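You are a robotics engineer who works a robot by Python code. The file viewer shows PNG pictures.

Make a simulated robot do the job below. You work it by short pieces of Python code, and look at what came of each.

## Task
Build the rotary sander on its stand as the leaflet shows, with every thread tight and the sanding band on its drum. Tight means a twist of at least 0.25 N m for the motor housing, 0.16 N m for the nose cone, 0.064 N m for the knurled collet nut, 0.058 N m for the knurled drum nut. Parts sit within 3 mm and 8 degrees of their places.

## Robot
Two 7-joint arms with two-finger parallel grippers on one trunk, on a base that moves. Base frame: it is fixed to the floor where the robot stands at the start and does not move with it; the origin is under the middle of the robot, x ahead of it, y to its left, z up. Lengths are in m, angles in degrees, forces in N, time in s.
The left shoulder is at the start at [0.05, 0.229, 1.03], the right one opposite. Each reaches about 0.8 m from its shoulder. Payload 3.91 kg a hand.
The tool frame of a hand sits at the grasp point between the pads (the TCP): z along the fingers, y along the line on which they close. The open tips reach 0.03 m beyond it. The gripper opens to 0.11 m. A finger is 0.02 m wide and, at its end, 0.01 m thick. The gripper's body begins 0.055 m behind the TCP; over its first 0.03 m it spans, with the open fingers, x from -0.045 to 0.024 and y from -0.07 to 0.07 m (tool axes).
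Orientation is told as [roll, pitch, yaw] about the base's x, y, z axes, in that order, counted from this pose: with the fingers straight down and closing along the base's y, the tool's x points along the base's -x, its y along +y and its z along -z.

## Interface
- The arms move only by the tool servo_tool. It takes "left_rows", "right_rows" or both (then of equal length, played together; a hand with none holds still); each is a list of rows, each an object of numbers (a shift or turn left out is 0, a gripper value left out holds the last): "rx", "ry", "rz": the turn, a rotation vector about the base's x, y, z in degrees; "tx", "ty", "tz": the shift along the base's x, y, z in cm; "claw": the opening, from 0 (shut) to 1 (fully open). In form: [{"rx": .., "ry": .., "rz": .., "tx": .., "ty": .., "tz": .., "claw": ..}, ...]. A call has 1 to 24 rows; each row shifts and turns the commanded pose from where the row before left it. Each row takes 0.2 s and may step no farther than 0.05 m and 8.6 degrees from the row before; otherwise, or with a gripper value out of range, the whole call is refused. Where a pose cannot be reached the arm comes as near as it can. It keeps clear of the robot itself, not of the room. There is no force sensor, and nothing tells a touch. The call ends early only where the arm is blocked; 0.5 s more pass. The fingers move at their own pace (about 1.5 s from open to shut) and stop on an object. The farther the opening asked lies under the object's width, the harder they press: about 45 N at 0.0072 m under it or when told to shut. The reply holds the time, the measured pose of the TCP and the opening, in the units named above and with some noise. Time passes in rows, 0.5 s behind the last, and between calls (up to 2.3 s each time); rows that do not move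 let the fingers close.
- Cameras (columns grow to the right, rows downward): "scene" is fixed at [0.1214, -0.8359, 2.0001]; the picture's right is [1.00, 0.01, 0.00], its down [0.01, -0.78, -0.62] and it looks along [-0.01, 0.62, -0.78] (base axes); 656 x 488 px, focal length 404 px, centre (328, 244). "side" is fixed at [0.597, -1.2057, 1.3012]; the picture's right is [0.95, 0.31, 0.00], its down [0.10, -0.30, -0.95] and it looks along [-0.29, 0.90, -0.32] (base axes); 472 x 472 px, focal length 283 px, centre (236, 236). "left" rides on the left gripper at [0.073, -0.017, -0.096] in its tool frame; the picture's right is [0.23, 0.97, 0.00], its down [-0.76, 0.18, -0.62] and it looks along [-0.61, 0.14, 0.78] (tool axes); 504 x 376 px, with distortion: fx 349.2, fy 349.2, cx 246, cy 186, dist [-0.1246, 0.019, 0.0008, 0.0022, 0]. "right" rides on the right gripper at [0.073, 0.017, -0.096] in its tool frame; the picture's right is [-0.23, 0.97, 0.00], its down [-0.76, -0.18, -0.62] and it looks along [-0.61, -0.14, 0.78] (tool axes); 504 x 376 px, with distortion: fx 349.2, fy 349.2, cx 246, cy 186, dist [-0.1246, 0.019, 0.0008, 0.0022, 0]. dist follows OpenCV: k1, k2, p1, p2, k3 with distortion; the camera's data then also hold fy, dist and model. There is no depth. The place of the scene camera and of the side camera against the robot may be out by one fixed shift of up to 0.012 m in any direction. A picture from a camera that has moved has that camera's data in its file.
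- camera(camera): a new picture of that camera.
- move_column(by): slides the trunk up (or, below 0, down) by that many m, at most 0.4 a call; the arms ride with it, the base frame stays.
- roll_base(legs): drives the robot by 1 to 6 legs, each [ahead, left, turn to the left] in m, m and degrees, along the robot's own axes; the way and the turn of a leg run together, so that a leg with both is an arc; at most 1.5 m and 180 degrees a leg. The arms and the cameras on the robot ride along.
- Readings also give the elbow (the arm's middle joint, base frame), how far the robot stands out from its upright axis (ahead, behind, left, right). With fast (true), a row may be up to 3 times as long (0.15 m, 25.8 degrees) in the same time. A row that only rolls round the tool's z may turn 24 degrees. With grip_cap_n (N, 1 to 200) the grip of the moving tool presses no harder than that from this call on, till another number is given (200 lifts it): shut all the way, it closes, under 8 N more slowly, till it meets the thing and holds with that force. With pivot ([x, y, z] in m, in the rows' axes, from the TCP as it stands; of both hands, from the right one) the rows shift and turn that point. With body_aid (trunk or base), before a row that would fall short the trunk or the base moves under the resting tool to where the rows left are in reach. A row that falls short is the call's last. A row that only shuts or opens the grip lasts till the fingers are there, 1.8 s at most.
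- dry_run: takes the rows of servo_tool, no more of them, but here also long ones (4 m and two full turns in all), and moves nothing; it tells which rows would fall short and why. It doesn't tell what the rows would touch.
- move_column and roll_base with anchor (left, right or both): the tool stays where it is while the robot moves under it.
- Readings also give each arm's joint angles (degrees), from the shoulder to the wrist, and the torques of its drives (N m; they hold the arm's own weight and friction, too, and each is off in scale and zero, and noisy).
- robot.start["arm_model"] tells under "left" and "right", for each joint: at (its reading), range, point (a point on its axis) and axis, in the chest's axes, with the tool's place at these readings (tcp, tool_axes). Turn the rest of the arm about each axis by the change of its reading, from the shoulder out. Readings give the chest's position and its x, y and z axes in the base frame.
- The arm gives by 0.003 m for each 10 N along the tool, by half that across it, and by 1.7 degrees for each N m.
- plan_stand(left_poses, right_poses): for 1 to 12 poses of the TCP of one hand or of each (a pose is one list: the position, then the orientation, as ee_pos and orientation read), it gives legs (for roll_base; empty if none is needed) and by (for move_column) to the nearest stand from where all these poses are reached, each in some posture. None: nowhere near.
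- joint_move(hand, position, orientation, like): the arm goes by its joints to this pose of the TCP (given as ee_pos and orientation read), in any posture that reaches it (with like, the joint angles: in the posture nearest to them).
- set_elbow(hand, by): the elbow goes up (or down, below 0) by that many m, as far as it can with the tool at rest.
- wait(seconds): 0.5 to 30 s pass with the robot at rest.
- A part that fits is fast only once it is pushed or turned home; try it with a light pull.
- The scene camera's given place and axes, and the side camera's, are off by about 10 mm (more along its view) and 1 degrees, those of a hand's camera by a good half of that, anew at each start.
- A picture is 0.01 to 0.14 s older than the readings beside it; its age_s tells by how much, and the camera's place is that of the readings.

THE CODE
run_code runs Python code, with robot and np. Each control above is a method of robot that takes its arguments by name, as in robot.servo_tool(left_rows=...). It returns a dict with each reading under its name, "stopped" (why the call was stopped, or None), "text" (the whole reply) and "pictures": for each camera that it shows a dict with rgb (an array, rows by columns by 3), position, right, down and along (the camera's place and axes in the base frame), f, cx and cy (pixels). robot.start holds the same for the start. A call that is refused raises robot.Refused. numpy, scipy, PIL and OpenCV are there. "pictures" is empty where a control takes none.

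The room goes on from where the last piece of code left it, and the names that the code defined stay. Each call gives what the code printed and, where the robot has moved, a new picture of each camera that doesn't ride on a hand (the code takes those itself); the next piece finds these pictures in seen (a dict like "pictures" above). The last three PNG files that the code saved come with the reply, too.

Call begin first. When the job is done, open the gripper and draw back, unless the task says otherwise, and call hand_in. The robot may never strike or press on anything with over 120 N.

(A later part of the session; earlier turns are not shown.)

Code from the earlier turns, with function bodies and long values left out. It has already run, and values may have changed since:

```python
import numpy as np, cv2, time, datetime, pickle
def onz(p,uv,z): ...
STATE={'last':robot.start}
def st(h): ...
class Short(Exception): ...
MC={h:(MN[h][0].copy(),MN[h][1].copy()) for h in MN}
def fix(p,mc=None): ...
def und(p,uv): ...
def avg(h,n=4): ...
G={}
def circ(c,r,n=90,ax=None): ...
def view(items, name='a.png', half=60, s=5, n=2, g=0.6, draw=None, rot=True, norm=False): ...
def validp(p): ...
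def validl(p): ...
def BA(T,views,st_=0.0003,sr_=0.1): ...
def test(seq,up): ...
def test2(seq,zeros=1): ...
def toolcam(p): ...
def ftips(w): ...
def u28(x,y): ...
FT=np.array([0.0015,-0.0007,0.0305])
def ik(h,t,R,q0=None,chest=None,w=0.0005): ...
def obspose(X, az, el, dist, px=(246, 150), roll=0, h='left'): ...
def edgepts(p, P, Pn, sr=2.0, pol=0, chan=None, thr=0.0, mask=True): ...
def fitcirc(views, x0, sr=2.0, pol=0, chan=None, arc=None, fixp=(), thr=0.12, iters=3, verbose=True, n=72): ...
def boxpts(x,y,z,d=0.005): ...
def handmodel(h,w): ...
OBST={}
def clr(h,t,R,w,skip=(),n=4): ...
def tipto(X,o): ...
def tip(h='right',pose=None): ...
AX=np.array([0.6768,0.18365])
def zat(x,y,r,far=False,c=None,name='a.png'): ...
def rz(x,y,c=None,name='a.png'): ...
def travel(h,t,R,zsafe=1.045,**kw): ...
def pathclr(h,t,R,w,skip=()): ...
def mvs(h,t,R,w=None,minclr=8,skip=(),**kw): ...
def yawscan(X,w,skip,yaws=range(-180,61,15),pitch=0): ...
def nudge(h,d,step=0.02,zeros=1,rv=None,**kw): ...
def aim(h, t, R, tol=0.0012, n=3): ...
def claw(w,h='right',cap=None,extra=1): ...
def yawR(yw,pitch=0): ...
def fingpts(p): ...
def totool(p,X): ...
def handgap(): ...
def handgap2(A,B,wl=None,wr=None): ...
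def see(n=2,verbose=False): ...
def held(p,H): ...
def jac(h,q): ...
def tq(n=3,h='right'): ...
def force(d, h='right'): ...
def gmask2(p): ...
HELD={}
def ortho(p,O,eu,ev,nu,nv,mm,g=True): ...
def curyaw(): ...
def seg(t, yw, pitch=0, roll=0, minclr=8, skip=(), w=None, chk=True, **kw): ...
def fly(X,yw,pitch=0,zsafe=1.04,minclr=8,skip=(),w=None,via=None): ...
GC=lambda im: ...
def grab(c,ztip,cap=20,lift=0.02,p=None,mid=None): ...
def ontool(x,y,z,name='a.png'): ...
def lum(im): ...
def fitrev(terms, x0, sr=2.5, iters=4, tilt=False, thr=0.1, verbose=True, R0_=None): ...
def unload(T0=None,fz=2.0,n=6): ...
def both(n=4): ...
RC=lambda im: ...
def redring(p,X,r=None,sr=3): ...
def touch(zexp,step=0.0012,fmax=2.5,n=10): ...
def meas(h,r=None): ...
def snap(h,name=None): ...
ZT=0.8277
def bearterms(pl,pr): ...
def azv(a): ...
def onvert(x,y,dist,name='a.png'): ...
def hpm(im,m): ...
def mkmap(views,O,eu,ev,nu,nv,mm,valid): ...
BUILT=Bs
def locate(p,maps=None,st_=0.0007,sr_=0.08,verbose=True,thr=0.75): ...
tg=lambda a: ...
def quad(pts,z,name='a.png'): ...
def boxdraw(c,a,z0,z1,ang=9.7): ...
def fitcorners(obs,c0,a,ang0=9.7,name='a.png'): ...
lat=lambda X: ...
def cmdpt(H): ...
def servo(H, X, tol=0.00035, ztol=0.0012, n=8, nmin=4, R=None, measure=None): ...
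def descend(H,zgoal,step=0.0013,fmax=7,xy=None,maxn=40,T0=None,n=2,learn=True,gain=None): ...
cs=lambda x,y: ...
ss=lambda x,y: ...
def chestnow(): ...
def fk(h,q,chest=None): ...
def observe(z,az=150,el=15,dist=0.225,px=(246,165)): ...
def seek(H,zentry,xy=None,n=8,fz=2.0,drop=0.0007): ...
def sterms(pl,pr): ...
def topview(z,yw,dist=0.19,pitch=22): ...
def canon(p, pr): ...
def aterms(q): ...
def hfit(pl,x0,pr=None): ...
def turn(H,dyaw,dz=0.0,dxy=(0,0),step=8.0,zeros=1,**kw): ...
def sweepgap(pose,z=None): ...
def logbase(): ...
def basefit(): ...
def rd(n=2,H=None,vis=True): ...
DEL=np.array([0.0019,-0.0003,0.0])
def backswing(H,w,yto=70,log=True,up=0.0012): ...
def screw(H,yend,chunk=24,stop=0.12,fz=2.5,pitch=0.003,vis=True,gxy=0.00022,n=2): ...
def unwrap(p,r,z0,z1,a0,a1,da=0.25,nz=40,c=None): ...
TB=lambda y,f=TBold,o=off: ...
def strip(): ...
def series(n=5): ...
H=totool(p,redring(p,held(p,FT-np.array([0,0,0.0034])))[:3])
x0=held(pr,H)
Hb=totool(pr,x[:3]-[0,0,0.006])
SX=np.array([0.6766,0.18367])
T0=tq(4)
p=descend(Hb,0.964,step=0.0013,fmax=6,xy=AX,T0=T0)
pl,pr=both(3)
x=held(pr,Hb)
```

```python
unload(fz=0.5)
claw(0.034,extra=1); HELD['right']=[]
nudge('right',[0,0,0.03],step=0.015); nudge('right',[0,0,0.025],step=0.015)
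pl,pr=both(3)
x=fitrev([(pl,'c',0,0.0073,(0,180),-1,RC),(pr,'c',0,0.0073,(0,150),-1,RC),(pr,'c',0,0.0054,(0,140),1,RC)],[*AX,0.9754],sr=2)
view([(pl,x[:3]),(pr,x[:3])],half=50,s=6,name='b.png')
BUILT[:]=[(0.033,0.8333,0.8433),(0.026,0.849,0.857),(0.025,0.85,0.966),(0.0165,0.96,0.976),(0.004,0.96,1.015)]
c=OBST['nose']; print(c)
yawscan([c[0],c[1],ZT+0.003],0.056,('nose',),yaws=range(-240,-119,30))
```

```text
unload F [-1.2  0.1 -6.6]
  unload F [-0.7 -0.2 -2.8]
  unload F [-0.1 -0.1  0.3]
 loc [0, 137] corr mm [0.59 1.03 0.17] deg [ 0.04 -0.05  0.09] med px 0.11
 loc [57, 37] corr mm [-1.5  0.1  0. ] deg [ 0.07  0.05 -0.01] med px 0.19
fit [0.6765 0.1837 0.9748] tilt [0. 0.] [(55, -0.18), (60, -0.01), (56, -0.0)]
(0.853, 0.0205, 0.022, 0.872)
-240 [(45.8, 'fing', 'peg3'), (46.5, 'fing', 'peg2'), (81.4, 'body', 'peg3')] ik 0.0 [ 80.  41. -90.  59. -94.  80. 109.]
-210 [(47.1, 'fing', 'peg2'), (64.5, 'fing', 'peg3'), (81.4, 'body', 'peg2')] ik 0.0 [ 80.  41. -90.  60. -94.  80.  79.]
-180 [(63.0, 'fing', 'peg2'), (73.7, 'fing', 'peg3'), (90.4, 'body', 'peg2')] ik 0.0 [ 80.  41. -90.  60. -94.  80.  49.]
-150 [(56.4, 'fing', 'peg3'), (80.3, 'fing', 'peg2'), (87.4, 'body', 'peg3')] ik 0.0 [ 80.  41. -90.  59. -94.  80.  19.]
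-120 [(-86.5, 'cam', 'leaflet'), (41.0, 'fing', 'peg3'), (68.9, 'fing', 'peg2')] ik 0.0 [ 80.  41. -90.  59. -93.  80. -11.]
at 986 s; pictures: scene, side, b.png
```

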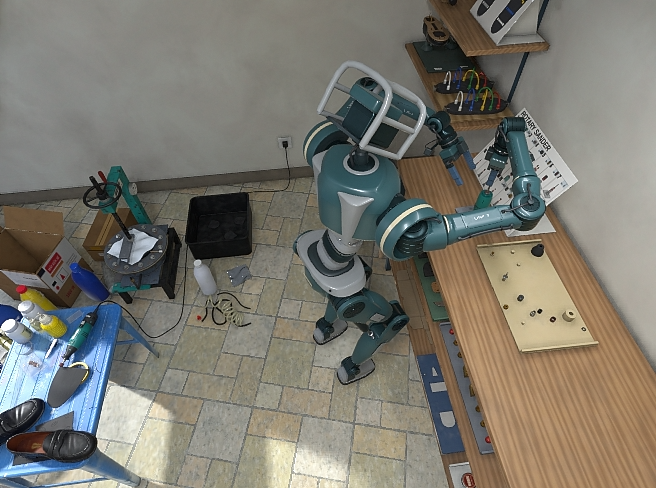

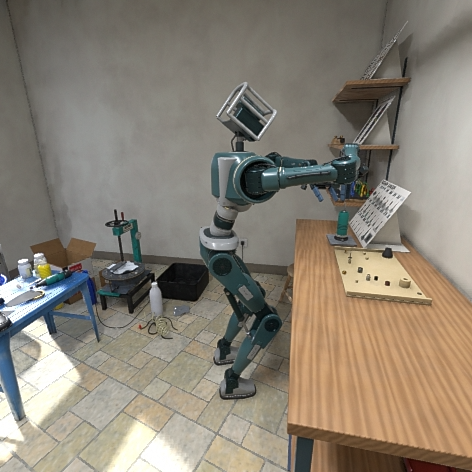

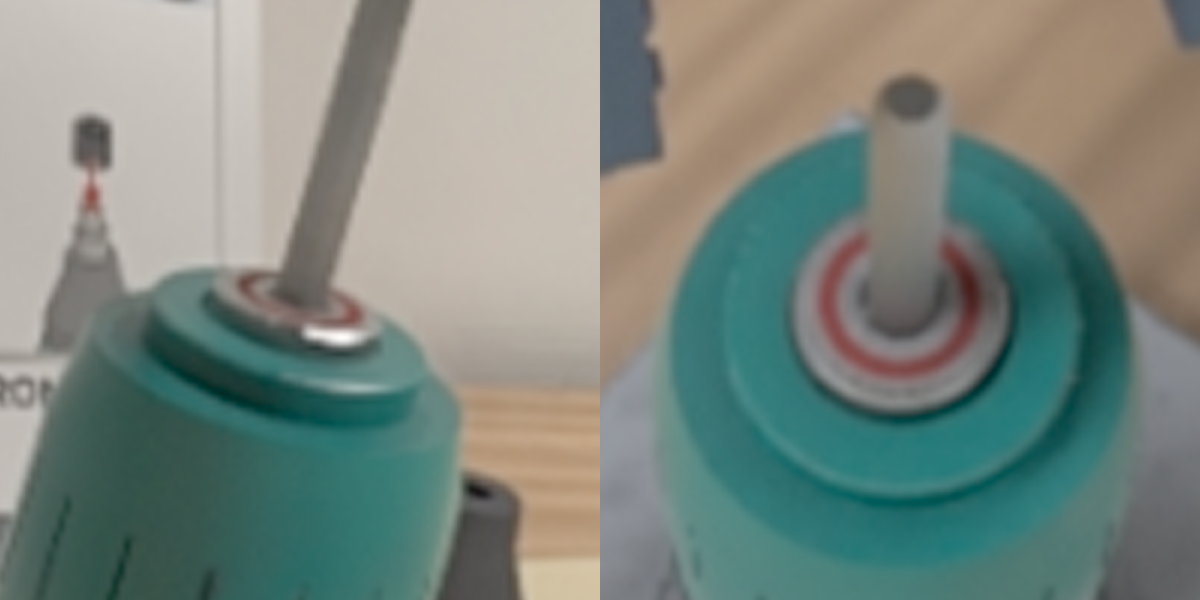

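```python
fly([c[0],c[1],0.88],-210,zsafe=1.07,w=0.058,skip=('nose',))
p=avg('right',4); pN=p
view([(p,np.array([c[0],c[1],0.85]))],half=110,s=5,g=0.45,draw=[circ([c[0],c[1],ZT],0.02,n=24),circ([c[0],c[1],0.866],0.01,n=24)])
```

```text
right t 992.1 pos [0.8506 0.0213 0.9106] ori [-0.4, 0.0, 149.9] w 0.0579 err mm [0. 0. 0.] deg [ 0.3 -0.2 -0.1] q [82.9, 42.6, -86.8, 62.9, -93.9, 85.7, 80.6]
at 992 s; pictures: scene, side, a.png
```

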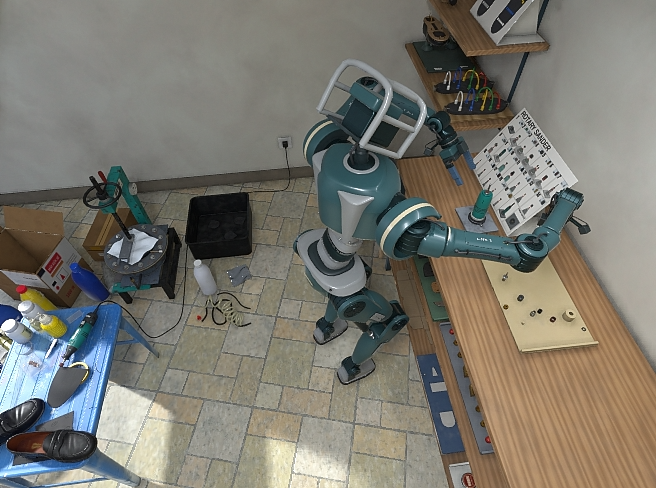

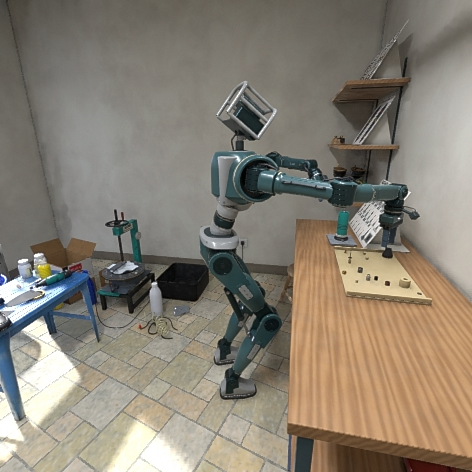

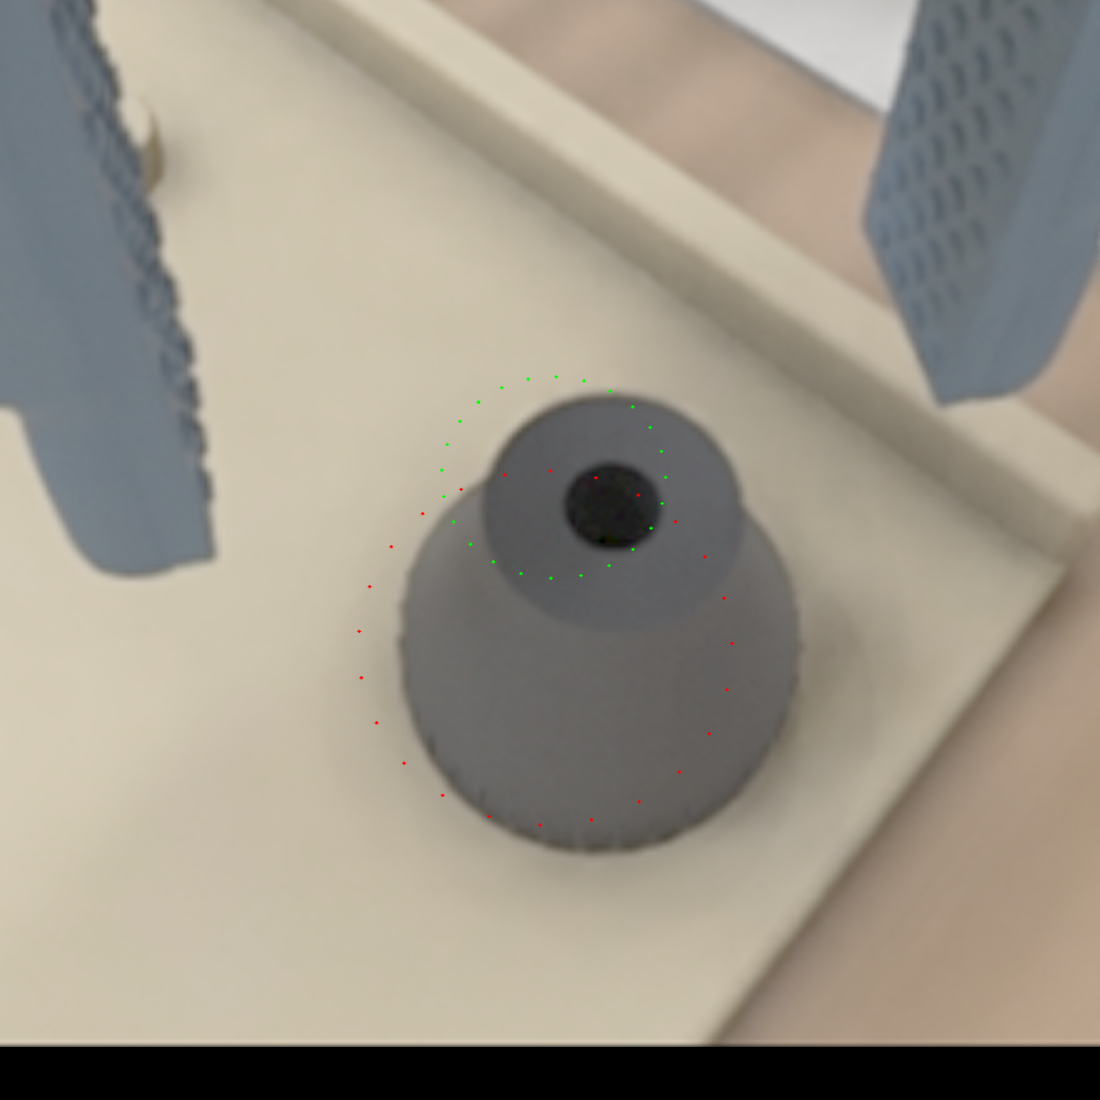

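```python
print('rim foot',zat if False else '', onz)
q=fix(p)
def px2(x,y,name='a.png'):
    meta,W,n=G[name]; k=int(x//W)+n*int(y//W); pp,M=meta[k]; return pp,M@np.array([x%W,y%W,1.0])
def ray(pp,uv):
    t,R=pp['tcp']; mc=MC[pp['cam']]; d=np.r_[und(pp,np.array([uv],float))[0],1.0]; return t+R@mc[0],R@mc[1]@d
def atz(x,y,z,name='a.png'):
    pp,uv=px2(x,y,name); o,d=ray(pp,uv); return o+d*(z-o[2])/d[2]
print([atz(*a,ZT).round(4) for a in [(260,0),(700,310),(1060,565),(710,1040)]])
b=fitcirc([p],[*atz(600,668,ZT)[:2],ZT,0.021],sr=4,arc=(0,70),fixp=(2,))
pp,uv=px2(613,506); o,d=ray(pp,uv); s=((b[:2]-o[:2])@d[:2])/(d[:2]@d[:2]); top=o+d*s; print('top',top)
t1=fitcirc([p],[*top,0.0043],sr=3,fixp=(2,)); t2=fitcirc([p],[*top,0.0116],sr=3,fixp=(2,))
print([ (k,np.round(v,3)) for k,v in OBST.items() if k in('rim0','rim10','rim19','rim20','rim39')])
view([(p,np.array([c[0],c[1],0.85]))],half=110,s=4,g=0.45,draw=[circ(b[:3],b[3],n=24),circ(t1[:3],t1[3],n=24),circ(t2[:3],t2[3],n=24)],name='b.png')
```

```text
rim foot  <function onz at 0x7f9f5b4bd6c0>
[array([0.7591, 0.055 , 0.8277]), array([0.8356, 0.0629, 0.8277]), array([0.8865, 0.0678, 0.8277]), array([0.8933, 0.0039, 0.8277])]
circle [0.8585 0.0227 0.8277 0.0204] n 28 med px 0.11
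top [0.8585 0.0227 0.8646]
circle [0.8584 0.0226 0.8646 0.0043] n 72 med px 0.01
circle [0.8586 0.0226 0.8646 0.0117] n 67 med px 0.11
[('rim0', array([ 0.923, -0.334,  0.005,  0.84 ])), ('rim10', array([ 0.863, -0.34 ,  0.005,  0.84 ])), ('rim19', array([ 0.809, -0.345,  0.005,  0.84 ])), ('rim20', array([ 0.803, -0.345,  0.005,  0.84 ])), ('rim39', array([ 0.69 , -0.356,  0.005,  0.84 ]))]
at 992 s; pictures: b.png
```

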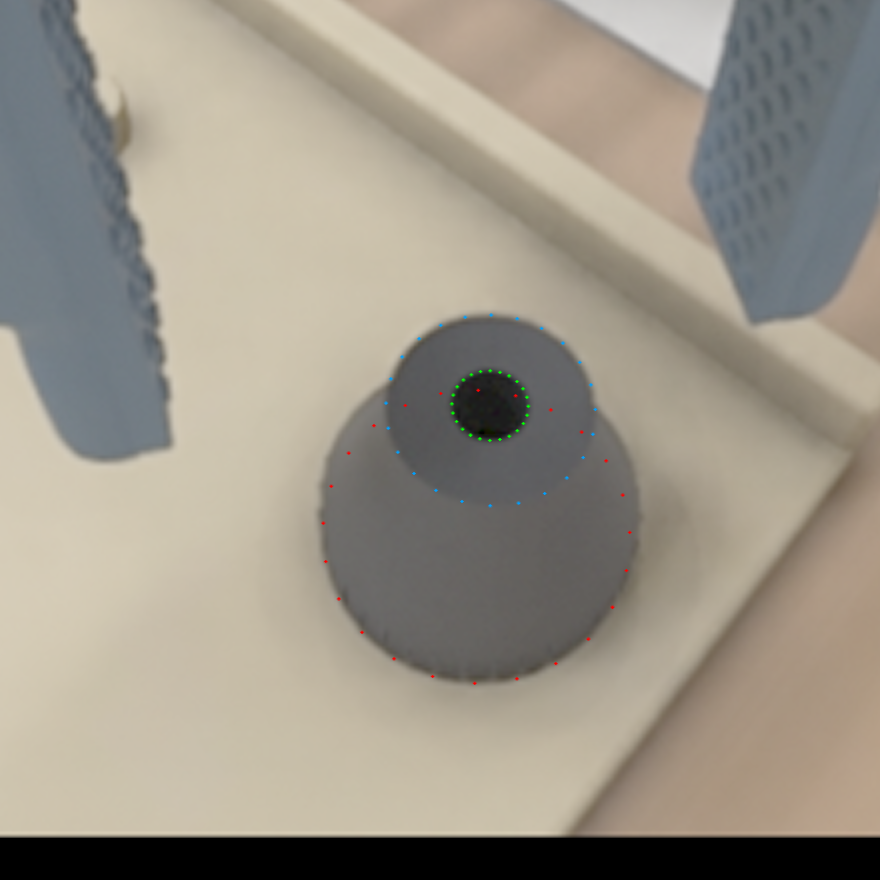

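```python
for i,s in enumerate(np.linspace(0,1,36)):
    a=np.array([0.8865,0.0678])+s*np.array([-0.22,-0.022]); OBST[f'rimN{i}']=(a[0],a[1]+0.004,0.005,0.84)
cN=np.array([0.8585,0.0227])
t_,R_=tipto([*cN,0.875],yawR(-243)); print(clr('right',*tipto([*cN,ZT+0.003],yawR(-243)),0.054,('nose',)))
seg(t_,-243,skip=('nose',)); claw(0.054)
p=avg('right',3)
t1=fitcirc([p],[*cN,0.8646,0.0043],sr=5,fixp=(2,)); t2=fitcirc([p],[*t1[:3],0.0117],sr=3,fixp=(2,))
cN=t1[:2]
p0=grab(cN,ZT+0.003,p=p)
t1=fitcirc([p0],[*cN,0.8646,0.0043],sr=5,fixp=(2,)); d=totool(p0,t1[:3])-FT; print(d*1000)
view([(p0,np.array([*cN,0.85]))],half=130,s=3,g=0.45,draw=[circ(t1[:3],t1[3],n=24)])
```

```text
[(17.5, 'fing', 'rimN0'), (18.1, 'fing', 'rimN1'), (20.1, 'fing', 'rimN2'), (22.4, 'fing', 'rimN3')]
circle [0.8571 0.0207 0.8646 0.0042] n 72 med px 0.04
circle [0.8572 0.0205 0.8646 0.0116] n 62 med px 0.12
tip [0.8569 0.0203 0.8296]
circle [0.8581 0.02   0.8646 0.0043] n 72 med px 0.02
[  0.7994  -1.239  -35.0392]
at 996 s; pictures: scene, side, a.png
```

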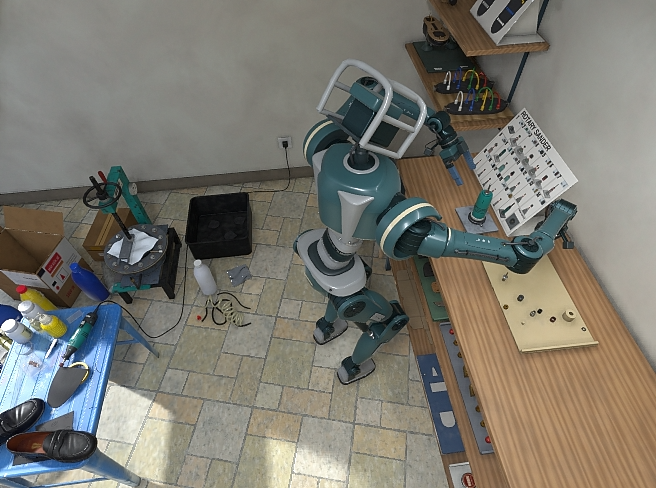

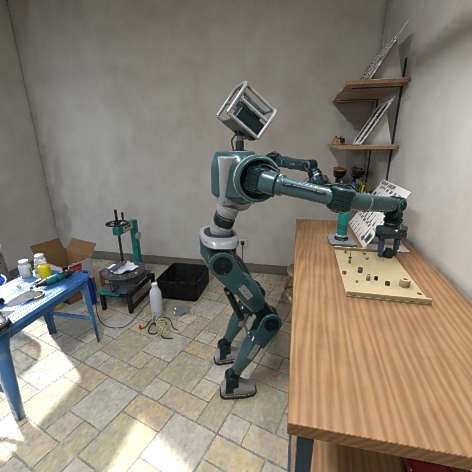

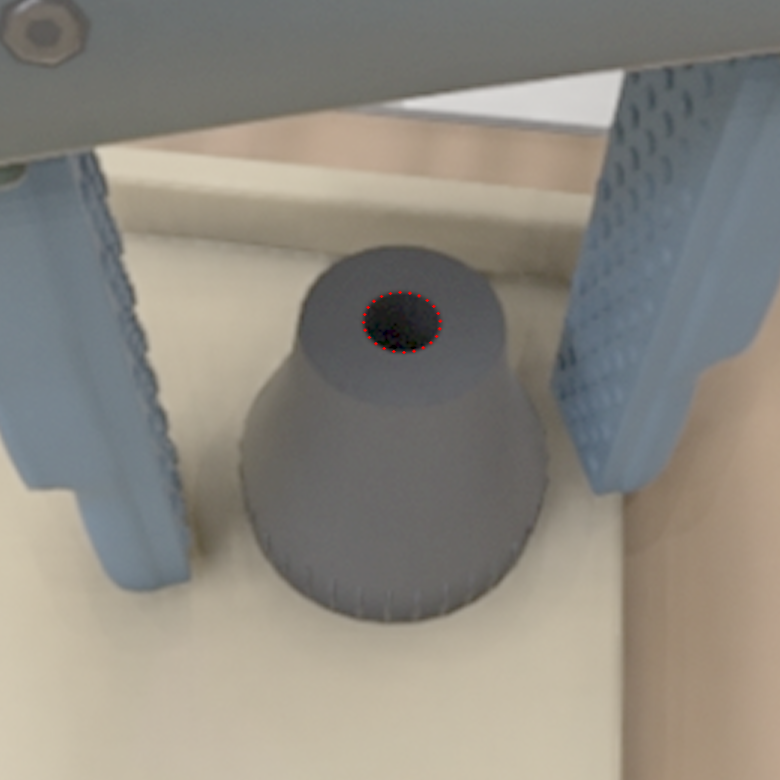

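```python
nudge('right',meas('right')[1]@np.array([0.0005,-0.0012,-0.0008]))
T0=tq(3)
claw(0.0,cap=25,extra=2); print(force(tq()-T0)); st('right')
p1=avg('right',2); t1=fitcirc([p1],[*cN,0.8646,0.0043],sr=5,fixp=(2,)); H=totool(p1,t1[:3]); print((H-FT)*1000)
nudge('right',[0,0,0.02],step=0.007)
del OBST['nose']
HELD['right']=[(H,0.022,-0.038,0.001)]
fly([AX[0],AX[1],1.027],-210,zsafe=1.07,minclr=3)
pl,pr=both()
x0=held(pr,H)
def noseterms(pl,pr): return [(pr,'c',0,0.0043,(0,180),0),(pr,'c',0,0.0117,(60,180),0),(pl,'c',-0.037,0.020,(0,60),0),(pl,'s',(-0.005,-0.001),0.0117,1,0),(pl,'s',(-0.005,-0.001),0.0117,-1,0)]
x=fitrev(noseterms(pl,pr),x0,sr=3)
print(x0,(totool(pr,x[:3])-FT)*1000)
view([(pl,x[:3]-[0,0,0.025]),(pr,x[:3]-[0,0,0.015])],half=100,s=3,draw=[circ(x[:3],0.0117,n=24),circ(x[:3]-[0,0,0.037],0.02,n=24),circ([*AX,1.0138],0.0025,n=12)])
```

```text
[0.1281 0.0019 0.007 ]
right t 1000.2 pos [0.8577 0.0202 0.8624] ori [-0.3, 0.0, 116.5] w 0.0398 err mm [ 1.  -1.4  2.5] deg [ 0.1 -0.3 -0.5] q [77.7, 40.0, -86.6, 57.6, -95.6, 80.9, 111.4]
circle [0.8579 0.0214 0.8646 0.0044] n 72 med px 0.01
[ -1.5074  -0.1606 -33.0423]
right t 1007.2 pos [0.675  0.1833 1.0573] ori [0.3, -0.1, 150.1] w 0.0398 err mm [0. 0. 0.] deg [-0.2  0.2  0.1] q [95.5, 25.8, -81.0, 82.9, -86.2, 102.1, 117.9]
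 loc [0, 140] corr mm [0.48 0.94 0.22] deg [ 0.05 -0.05  0.09] med px 0.11
 loc [56, 43] corr mm [-0.88  0.06 -0.54] deg [ 0.07  0.02 -0.04] med px 0.15
fit [0.6737 0.1842 1.0604] tilt [0. 0.] [(72, -0.24), (45, 0.24), (24, -0.0), (12, -0.19), (12, 0.07)]
[0.6734 0.1846 1.0599] [ -0.9825  -0.0144 -33.5932]
at 1007 s; pictures: scene, side, a.png
```

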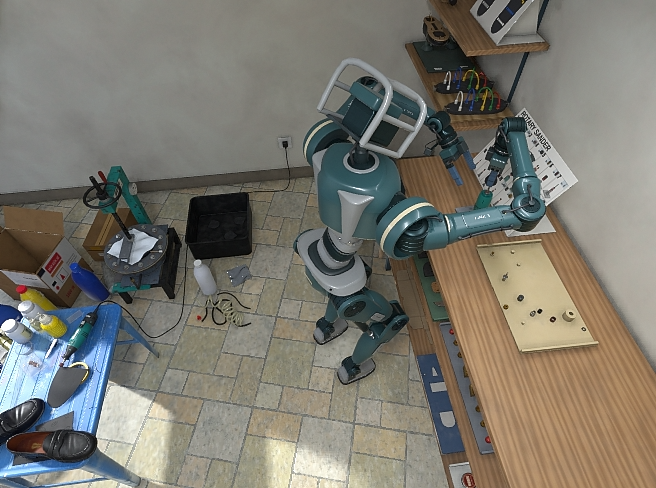

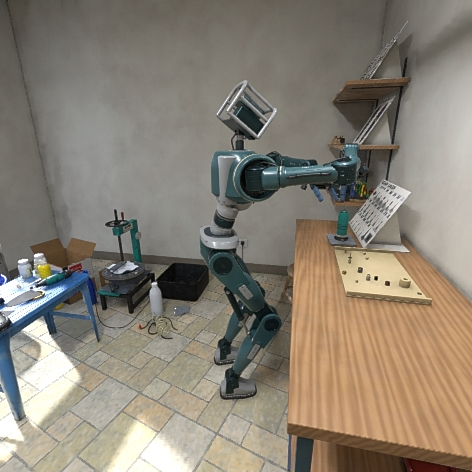

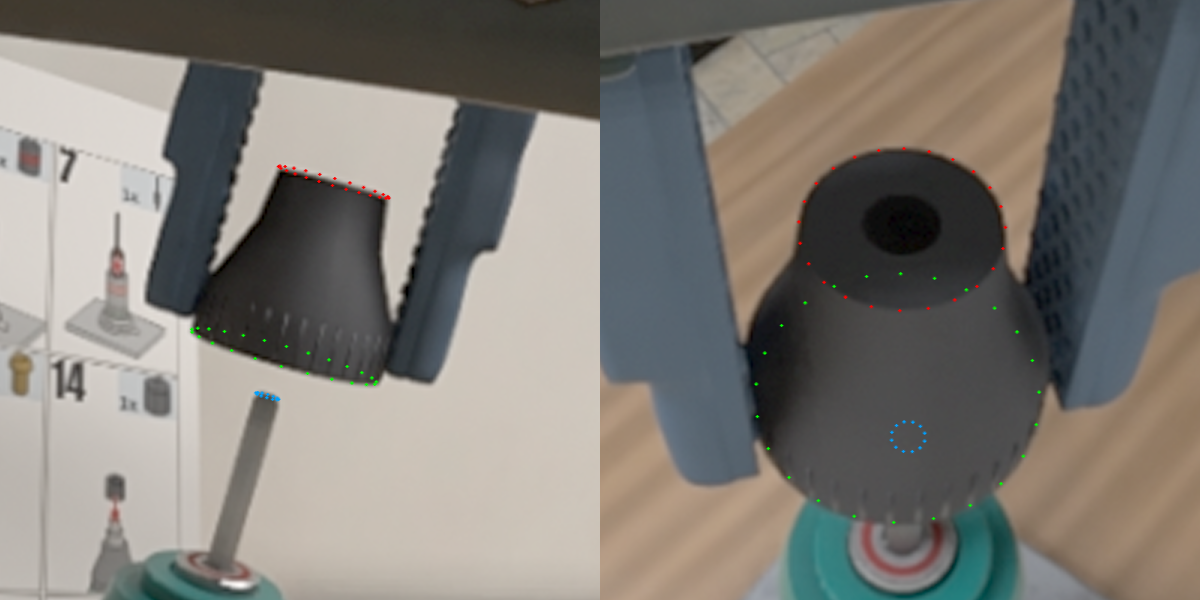

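```python
Hn=totool(pr,x[:3]-[0,0,0.037]); HELD['right']=[(totool(pr,x[:3]),0.022,-0.038,0.001)]
servo(Hn,[*SX,1.016],R=yawR(-210),n=6)
T0=tq(4); STATE['T0']=T0
p=descend(Hn,0.9765,step=0.0028,fmax=4,xy=SX,T0=T0)
pl,pr=both(2); x=held(pr,Hn)
view([(pl,x+[0,0,0.012]),(pr,x+[0,0,0.02])],half=100,s=3)
```

```text
err [ 2.86 -0.52 -7.43]  err [ 0.42 -0.35  0.48]  err [-0.46  0.24 -1.21]  err [ 0.93 -0.04 -0.35]  err [-0.12  0.18 -1.  ]
  at [ 0.13 -0.06] z 1.01718 lag 0.0 F [0. 0. 0.] w 0.0398
  at [-0.71  0.22] z 1.01452 lag 0.1 F [-0.1  0.  -0.1] w 0.0398
  at [-0.71 -0.86] z 1.01208 lag 0.5 F [0.1 0.  0. ] w 0.0398
  at [-0.62 -0.71] z 1.00971 lag 0.9 F [ 0.   0.1 -0.3] w 0.0398
  at [-0.5  -0.75] z 1.00712 lag 1.1 F [0.  0.  0.1] w 0.0398
  at [-0.51 -0.7 ] z 1.00466 lag 1.5 F [0.2 0.  0. ] w 0.0398
  at [-0.65  0.42] z 1.00149 lag 1.1 F [ 0.1 -0.1 -0.2] w 0.0398
  at [-0.66  0.47] z 0.99757 lag -0.0 F [ 0.  -0.1 -0. ] w 0.0398
  at [-0.58 -0.55] z 0.99521 lag 0.4 F [-0.1  0.1  0.2] w 0.0398
  at [-0.18 -0.33] z 0.99265 lag 0.7 F [ 0.   0.  -0.1] w 0.0398
  at [-0.12 -1.31] z 0.99017 lag 1.0 F [ 0.   0.1 -0.1] w 0.0398
  at [ 0.02 -1.28] z 0.98711 lag 0.7 F [ 0.  -0.1  0.1] w 0.0398
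  at [-0.01 -1.32] z 0.98463 lag 1.1 F [ 0.1  0.1 -0.1] w 0.0398
  at [-0.12 -1.32] z 0.98149 lag 0.7 F [ 0.  -0.   0.2] w 0.0398
  at [-1.03 -0.31] z 0.97846 lag 0.5 F [-0.   0.   0.4] w 0.0398
  at [-0.23 -0.54] z 0.97501 lag -0.2 F [-0.  -0.2  0.7] w 0.0398
  reached
 loc [0, 125] corr mm [0.54 1.1  0.18] deg [ 0.04 -0.05  0.07] med px 0.11
 loc [86, 29] corr mm [-1.16  0.06  0.14] deg [-0.01  0.04  0.08] med px 0.15
at 1027 s; pictures: scene, side, a.png
```

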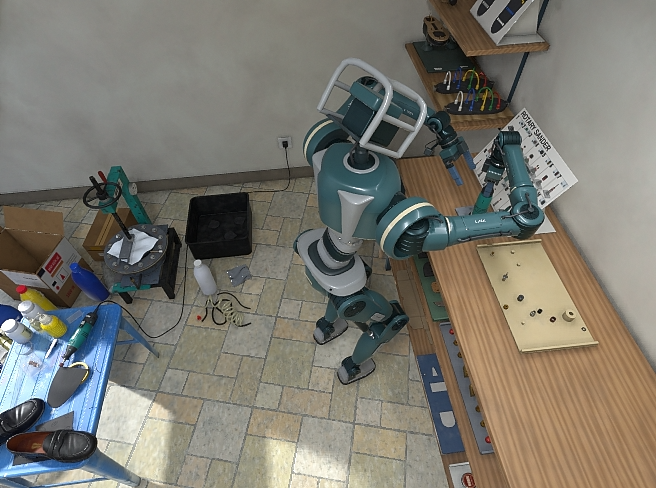

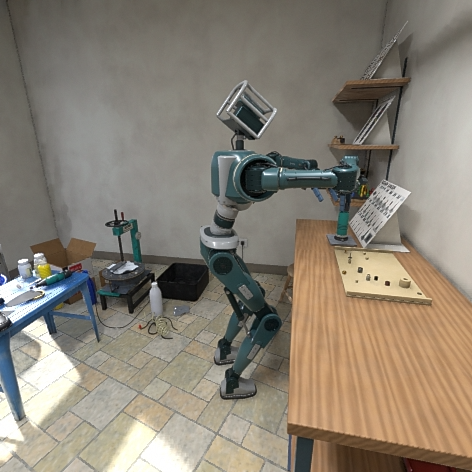

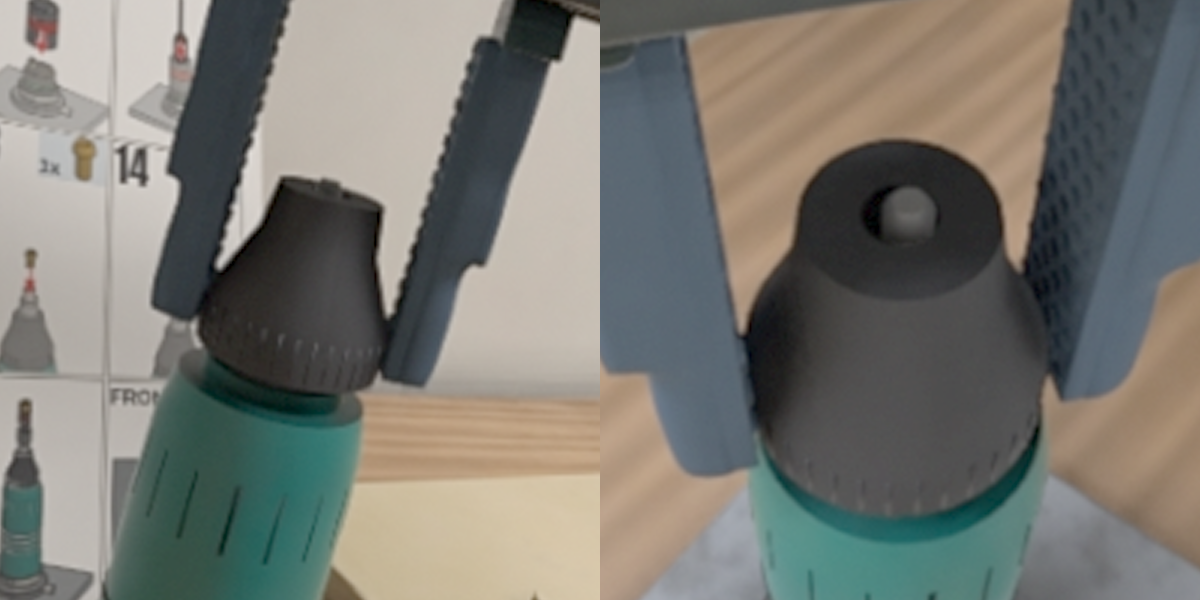

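```python
T0=tq(4); STATE['T0']=T0
p=descend(Hn,0.964,step=0.0013,fmax=3.5,xy=AX,T0=T0)
tR=meas('right')[0]
for z in (0.96,0.98):
  for el in (4,8):
    for d in (0.26,0.28,0.30):
        ps=obspose([*AX,z],150,el,d,px=(246,165))
        print(z,el,d,round(sweepgap(ps)),ps[0].round(3))
pl,pr=both(2); x=held(pr,Hn)
view([(pl,x+[0,0,0.012]),(pr,x+[0,0,0.02])],half=100,s=3)
```

```text
at [-0.46 -0.54] z 0.97496 lag 0.0 F [0. 0. 0.] w 0.0398
  at [-0.29  0.24] z 0.97382 lag 0.2 F [ 0.1 -0.1 -0.3] w 0.0398
  at [-0.46  0.3 ] z 0.97298 lag 0.6 F [-0.3 -0.8  0.5] w 0.0395
  at [-0.39  0.24] z 0.972 lag 0.9 F [-0.1 -0.1 -0.2] w 0.0395
  at [-0.1   0.62] z 0.97115 lag 1.4 F [-1.7 -0.4 -2.3] w 0.0395
  at [-0.06  0.62] z 0.97115 lag 2.7 F [-1.7 -0.2 -4.1] w 0.0395
  blocked
0.96 4 0.26 61 [0.558 0.262 0.979]
0.96 4 0.28 78 [0.541 0.272 0.98 ]
0.96 4 0.3 96 [0.524 0.282 0.982]
0.96 8 0.26 50 [0.56  0.261 0.989]
0.96 8 0.28 67 [0.543 0.271 0.992]
0.96 8 0.3 86 [0.526 0.281 0.994]
0.98 4 0.26 54 [0.558 0.262 0.999]
0.98 4 0.28 73 [0.541 0.272 1.   ]
0.98 4 0.3 92 [0.524 0.282 1.002]
0.98 8 0.26 45 [0.56  0.261 1.009]
0.98 8 0.28 64 [0.543 0.271 1.012]
0.98 8 0.3 83 [0.526 0.281 1.014]
 loc [0, 121] corr mm [0.6  1.1  0.22] deg [ 0.04 -0.05  0.07] med px 0.1
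 loc [85, 28] corr mm [-0.79 -0.9  -0.  ] deg [-0.02  0.02  0.07] med px 0.17
at 1034 s; pictures: scene, side, a.png
```

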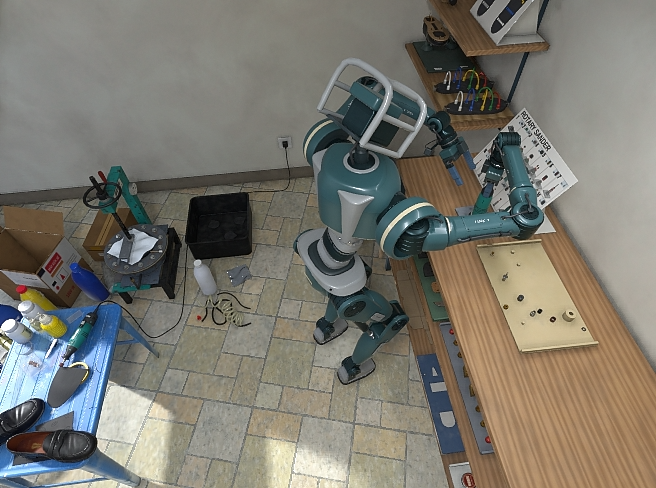

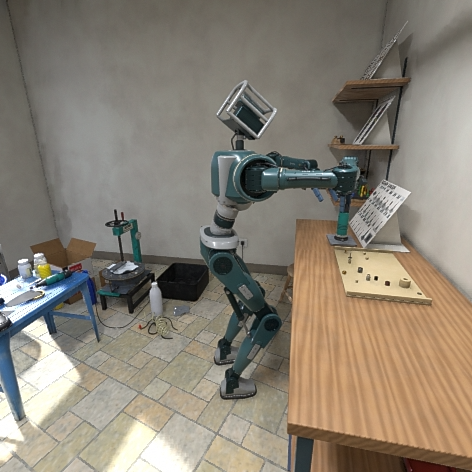

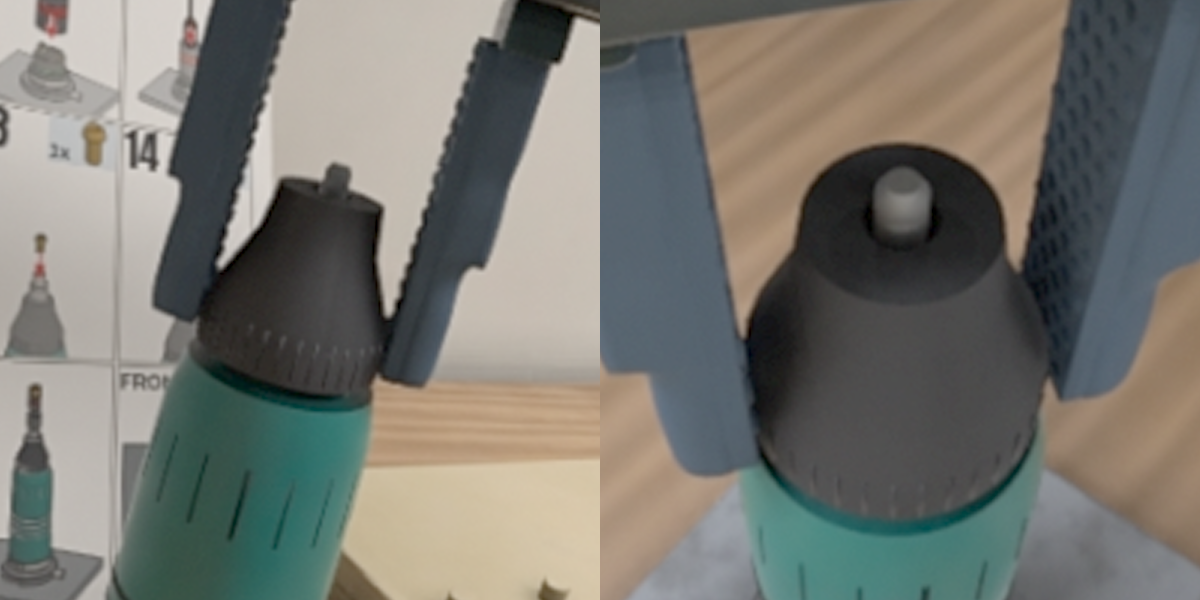

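```python
observe(0.97,el=6,dist=0.275)
TB=lambda y,T=T0.copy(): T
def rd(n=2,H=None,vis=True):
    t1=STATE['last']['right_joint torques'][6]-TB(curyaw())[6]
    T=tq(n)-TB(curyaw()); F=force(T); s=''
    if H is not None:
        t_,R_=meas('right'); s=str(((t_+R_@(H-DEL)-[*AX,0])*1000).round(1))
        if vis:
            try: s+=' vis '+str(((held(see(),H)-[*AX,0])*1000).round(2))
            except Exception as e_: s+=' novis'
    print(round(curyaw()),'F',F.round(1),'twist %.3f %.3f'%(t1,T[6]),s,'w',STATE['last']['right_gripper_width']); return F,t1
def screw(H,yend,chunk=24,stop=0.12,fz=2.5,pitch=0.003,vis=True,gxy=0.00022,n=2):
    F,tw=rd(n,H,vis)
    while curyaw()>yend+1:
        a=min(chunk,curyaw()-yend)
        dz=np.clip((-F[2]-fz)*0.00025,-0.0008,0.0008)-pitch*a/360
        turn(H-DEL,-a,dz=dz,dxy=np.clip(-F[:2]*gxy,-0.001,0.001),zeros=0)
        F,tw=rd(n,H,vis)
        if tw>stop: print('twist up'); return True
    return False
screw(Hn,-258,chunk=12,stop=0.12,fz=3.5)
pl,pr=both(3); x=held(pr,Hn)
view([(pl,x+[0,0,0.012]),(pr,x+[0,0,0.02])],half=80,s=4)
```

```text
left hand would fall short: row 1 (row 1: joint 7 at its end (1 is at the shoulder); short by 0.03 m and 3.0 degrees; another posture of the arm reaches the last pose; with body_aid the robot looks for a place from which the rows are in reach)
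Traceback (most recent call last):
  File "code148", line 1, in <module>
    observe(0.97,el=6,dist=0.275)
    ~~~~~~~^^^^^^^^^^^^^^^^^^^^^^
  File "code84", line 7, in observe
    mv('left',t_,R_); aim('left',t_,R_,tol=0.003); st('left')
    ~~^^^^^^^^^^^^^^
Short
at 1034 s; pictures: scene, side
```

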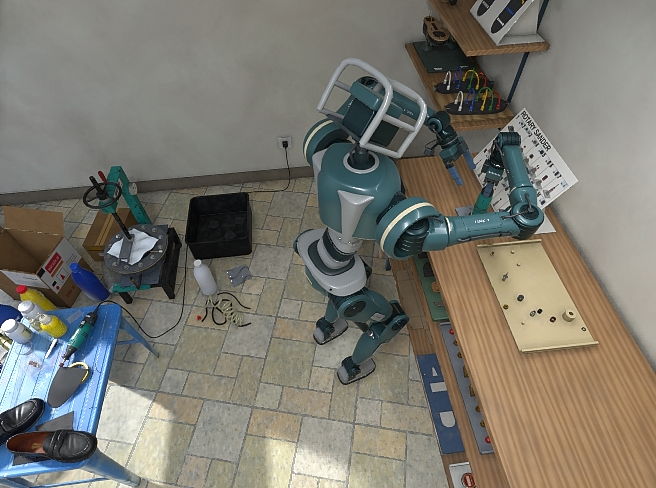

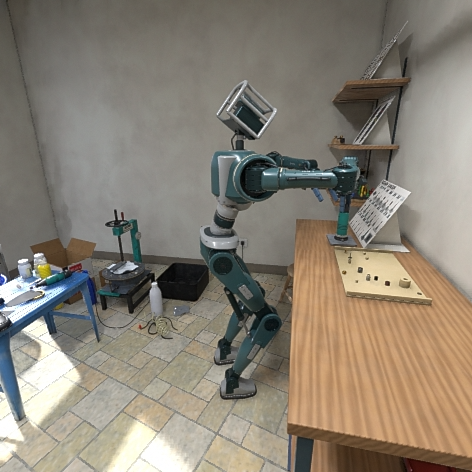

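```python
for az in (156,162):
    try:
        print(sweepgap(obspose([*AX,0.97],az,7,0.275,px=(246,165))))
        observe(0.97,az=az,el=7,dist=0.275); break
    except Short: pass
TB=lambda y,T=T0.copy(): T
def rd(n=2,H=None,vis=True):
    t1=STATE['last']['right_joint torques'][6]-TB(curyaw())[6]
    T=tq(n)-TB(curyaw()); F=force(T); s=''
    if H is not None:
        t_,R_=meas('right'); s=str(((t_+R_@(H-DEL)-[*AX,0])*1000).round(1))
        if vis:
            try: s+=' vis '+str(((held(see(),H)-[*AX,0])*1000).round(2))
            except Exception as e_: s+=' novis'
    print(round(curyaw()),'F',F.round(1),'twist %.3f %.3f'%(t1,T[6]),s,'w',STATE['last']['right_gripper_width']); return F,t1
def screw(H,yend,chunk=24,stop=0.12,fz=2.5,pitch=0.003,vis=True,gxy=0.00022,n=2):
    F,tw=rd(n,H,vis)
    while curyaw()>yend+1:
        a=min(chunk,curyaw()-yend)
        dz=np.clip((-F[2]-fz)*0.00025,-0.0008,0.0008)-pitch*a/360
        turn(H-DEL,-a,dz=dz,dxy=np.clip(-F[:2]*gxy,-0.001,0.001),zeros=0)
        F,tw=rd(n,H,vis)
        if tw>stop: print('twist up'); return True
    return False
screw(Hn,-258,chunk=12,stop=0.12,fz=3.5)
pl,pr=both(3); x=held(pr,Hn)
view([(pl,x+[0,0,0.012]),(pr,x+[0,0,0.02])],half=80,s=4)
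```

```text
62.9
left t 1037.0 pos [0.5377 0.2541 0.9979] ori [-8.6, -48.9, -24.6] w 0.1101 err mm [0. 0. 0.] deg [ 0.2 -0.1 -0.4] q [91.5, 45.8, -97.8, 122.6, -107.2, 35.8, -153.6]
-210 F [-1.6 -0.3 -4.1] twist 0.065 0.055 [ -0.2   2.1 970.7] vis [ -0.05   0.54 971.09] w 0.0395
-222 F [-0.   0.4 -3.7] twist 0.055 0.050 [  0.1   2.1 970.6] vis [  0.02   0.62 970.83] w 0.0395
-234 F [-1.3  0.1 -4.4] twist 0.065 0.060 [  0.3   2.2 970.6] vis [  0.18   0.65 970.79] w 0.0395
-246 F [-2.  -2.6 -2.2] twist 0.095 0.075 [  0.4   2.1 970.5] vis [  0.44   0.65 970.8 ] w 0.0395
-258 F [-1.9 -0.4 -4.7] twist 0.065 0.030 [  0.7   2.  970.4] vis [  0.33   0.61 970.68] w 0.0395
 loc [78, 167] corr mm [ 1.07 -0.37 -0.09] deg [-0.04 -0.08 -0.07] med px 0.17
 loc [32, 45] corr mm [-0.29  0.21  0.18] deg [-0.    0.04  0.04] med px 0.13
at 1043 s; pictures: scene, side, a.png
```

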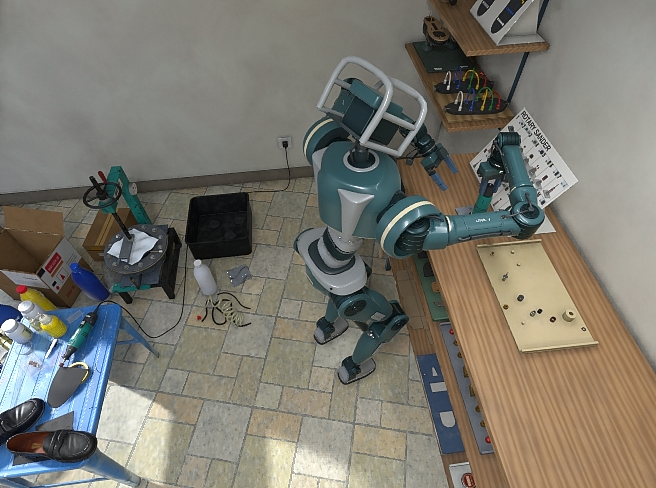

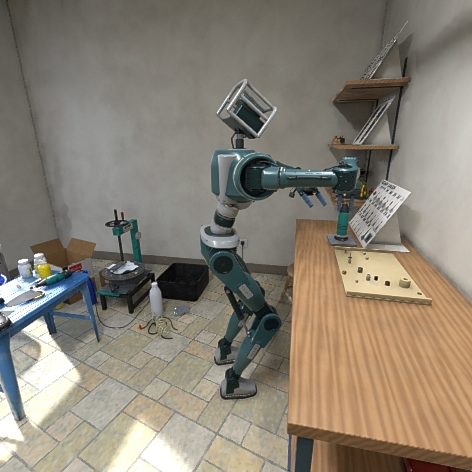

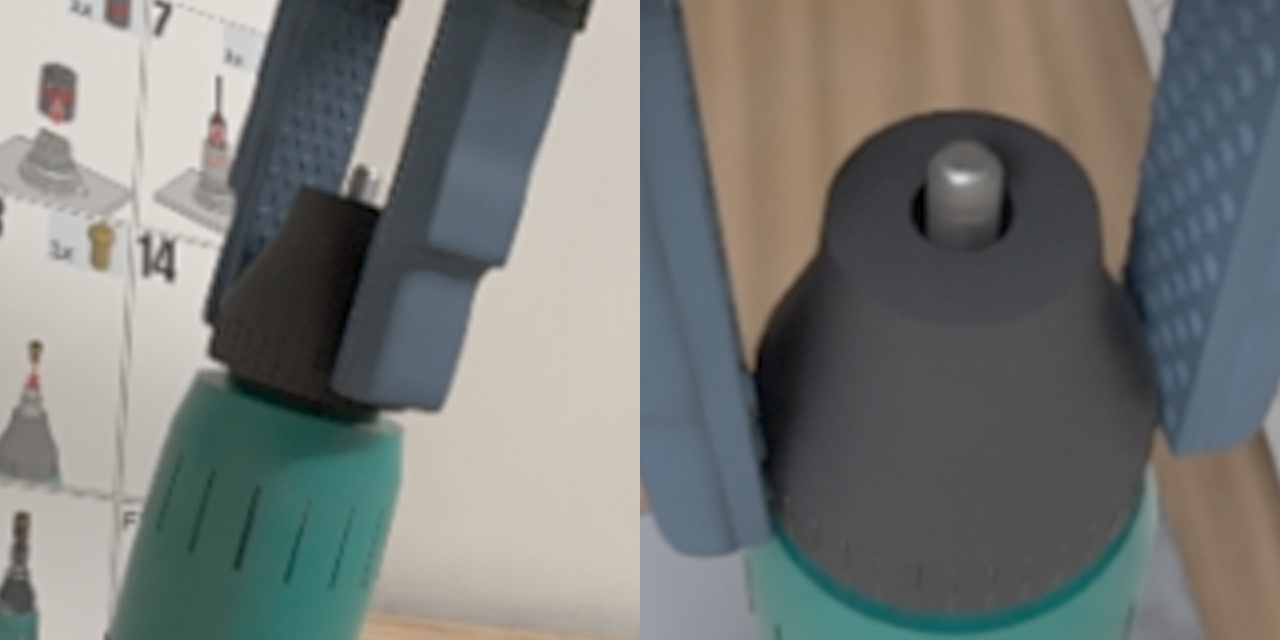

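```python
def regrip(H,cap,zgoal=None,xy=None):
    xy=AX if xy is None else xy
    for i in range(3):
        p=see(); cur=held(p,H); e=np.r_[xy-cur[:2],0 if zgoal is None else zgoal-cur[2]]; print(' regrip err',(e*1000).round(2))
        if np.linalg.norm(e[:2])<0.0006 and abs(e[2])<0.0009: break
        nudge('right',e)
    claw(0.0,cap=cap,extra=2)
Hn=np.r_[FT[:2]+[0.0005,0.0002],Hn[2]]
backswing(Hn,0.054)
TB=basefit()
regrip(Hn,25,zgoal=0.9707)
screw(Hn,-258,chunk=24,stop=0.11,fz=2.5,pitch=0.0025)
pl,pr=both(3); x=held(pr,Hn)
view([(pl,x+[0,0,0.012]),(pr,x+[0,0,0.02])],half=80,s=4)
```

```text
-258 [12.26  0.33  9.74 -0.14 -0.24 -0.01  0.08] [  2.   -1.  892.9] [90.0, 27.2, -83.5, 85.5, -90.9, 96.3, 166.4]
-210 [12.26  0.79  9.94 -0.06 -0.23 -0.01  0.14] [  2.6  -1.5 892.9] [90.0, 27.2, -83.3, 85.3, -90.7, 96.5, 118.0]
-162 [12.4   0.5   9.86 -0.02 -0.23 -0.02  0.12] [  1.5   0.5 891.8] [89.7, 27.3, -83.2, 85.4, -90.8, 96.4, 69.9]
-114 [12.14  0.29  9.86 -0.06 -0.24 -0.05  0.08] [  2.2   1.7 893.4] [89.8, 27.2, -83.1, 85.0, -90.8, 96.6, 21.8]
-66 [12.06  0.42  9.8   0.12 -0.27 -0.06  0.12] [ -1.2   1.6 890.3] [89.6, 27.0, -83.1, 85.0, -90.9, 96.7, -26.2]
-18 [12.14  0.68  9.78 -0.04 -0.23 -0.03  0.1 ] [ -2.3  -0.  890.6] [89.6, 27.0, -83.0, 85.0, -90.9, 96.7, -74.0]
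30 [12.11  0.47  9.68 -0.03 -0.23 -0.02  0.1 ] [ -1.2  -1.3 892.7] [89.5, 27.2, -82.9, 85.3, -90.9, 96.7, -122.1]
70 [11.84  0.86  9.78  0.21 -0.24  0.    0.1 ] [ -1.7  -1.9 892.1] [89.6, 27.1, -82.9, 85.6, -91.1, 96.7, -161.4]
 regrip err [1.47 0.4  0.25]
 regrip err [0.11 0.57 0.36]
70 F [-0.   0.  -0.1] twist -0.016 -0.016 [ -0.1  -0.  969.7] vis [ -0.01  -0.61 970.49] w 0.0398
46 F [1.4 2.1 0. ] twist 0.054 0.039 [ -0.1  -0.1 969.6] vis [ -0.41  -0.3  970.29] w 0.0398
22 F [ 1.2  2.7 -3.7] twist 0.064 0.034 [ -0.3  -0.  969.4] vis [ -0.52  -0.04 970.25] w 0.0398
-2 F [ 1.5  0.6 -2.7] twist 0.034 0.019 [ -0.4   0.  969.3] vis [ -0.38   0.17 969.93] w 0.0398
-26 F [ 1.7 -1.9 -2.4] twist 0.024 0.024 [ -0.5  -0.  969.2] vis [ -0.31   0.24 969.76] w 0.0398
-50 F [ 0.3  0.  -2.7] twist 0.074 0.049 [ -0.5   0.1 969.4] vis [ -0.28   0.41 969.58] w 0.0398
-74 F [ 1.6 -1.5 -2.8] twist 0.034 0.024 [ -0.5   0.3 969.3] vis [  0.05   0.58 969.42] w 0.0398
-98 F [-0.2 -2.3 -3.3] twist 0.004 0.004 [ -0.5   0.3 969.2] vis [  0.05   0.57 969.19] w 0.0398
-122 F [-0.1 -2.3 -1.2] twist 0.024 0.049 [ -0.4   0.5 969. ] vis [  0.44   0.41 969.53] w 0.0398
-146 F [ 0.3 -0.2 -3.4] twist 0.024 0.014 [ -0.3   0.4 968.9] vis [  0.75   0.44 969.51] w 0.0398
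-170 F [ 0.  -0.4 -5.3] twist 0.024 0.019 [ -0.3  -0.6 968.7] vis [  0.76   0.07 969.39] w 0.0398
-194 F [-0.4 -1.  -3.7] twist 0.034 0.024 [ -0.1  -0.6 968.6] vis [  0.74  -0.07 969.08] w 0.0398
-218 F [-0.4 -0.7 -3.7] twist 0.044 0.029 [ -0.1  -0.7 968.5] vis [  0.44  -0.33 968.78] w 0.0398
-242 F [-0.2  1.6 -0.7] twist 0.074 0.019 [ -0.1  -0.7 968.4] vis [  0.5   -0.41 968.69] w 0.0398
-258 F [-0.   2.2 -2.6] twist 0.054 0.029 [ -0.   -0.8 968.3] vis [  0.13  -0.49 968.51] w 0.0398
 loc [77, 160] corr mm [ 1.07 -0.26 -0.04] deg [-0.04 -0.05 -0.09] med px 0.17
 loc [35, 45] corr mm [-0.4   1.41  0.6 ] deg [0.03 0.07 0.04] med px 0.16
at 1082 s; pictures: scene, side, a.png
```

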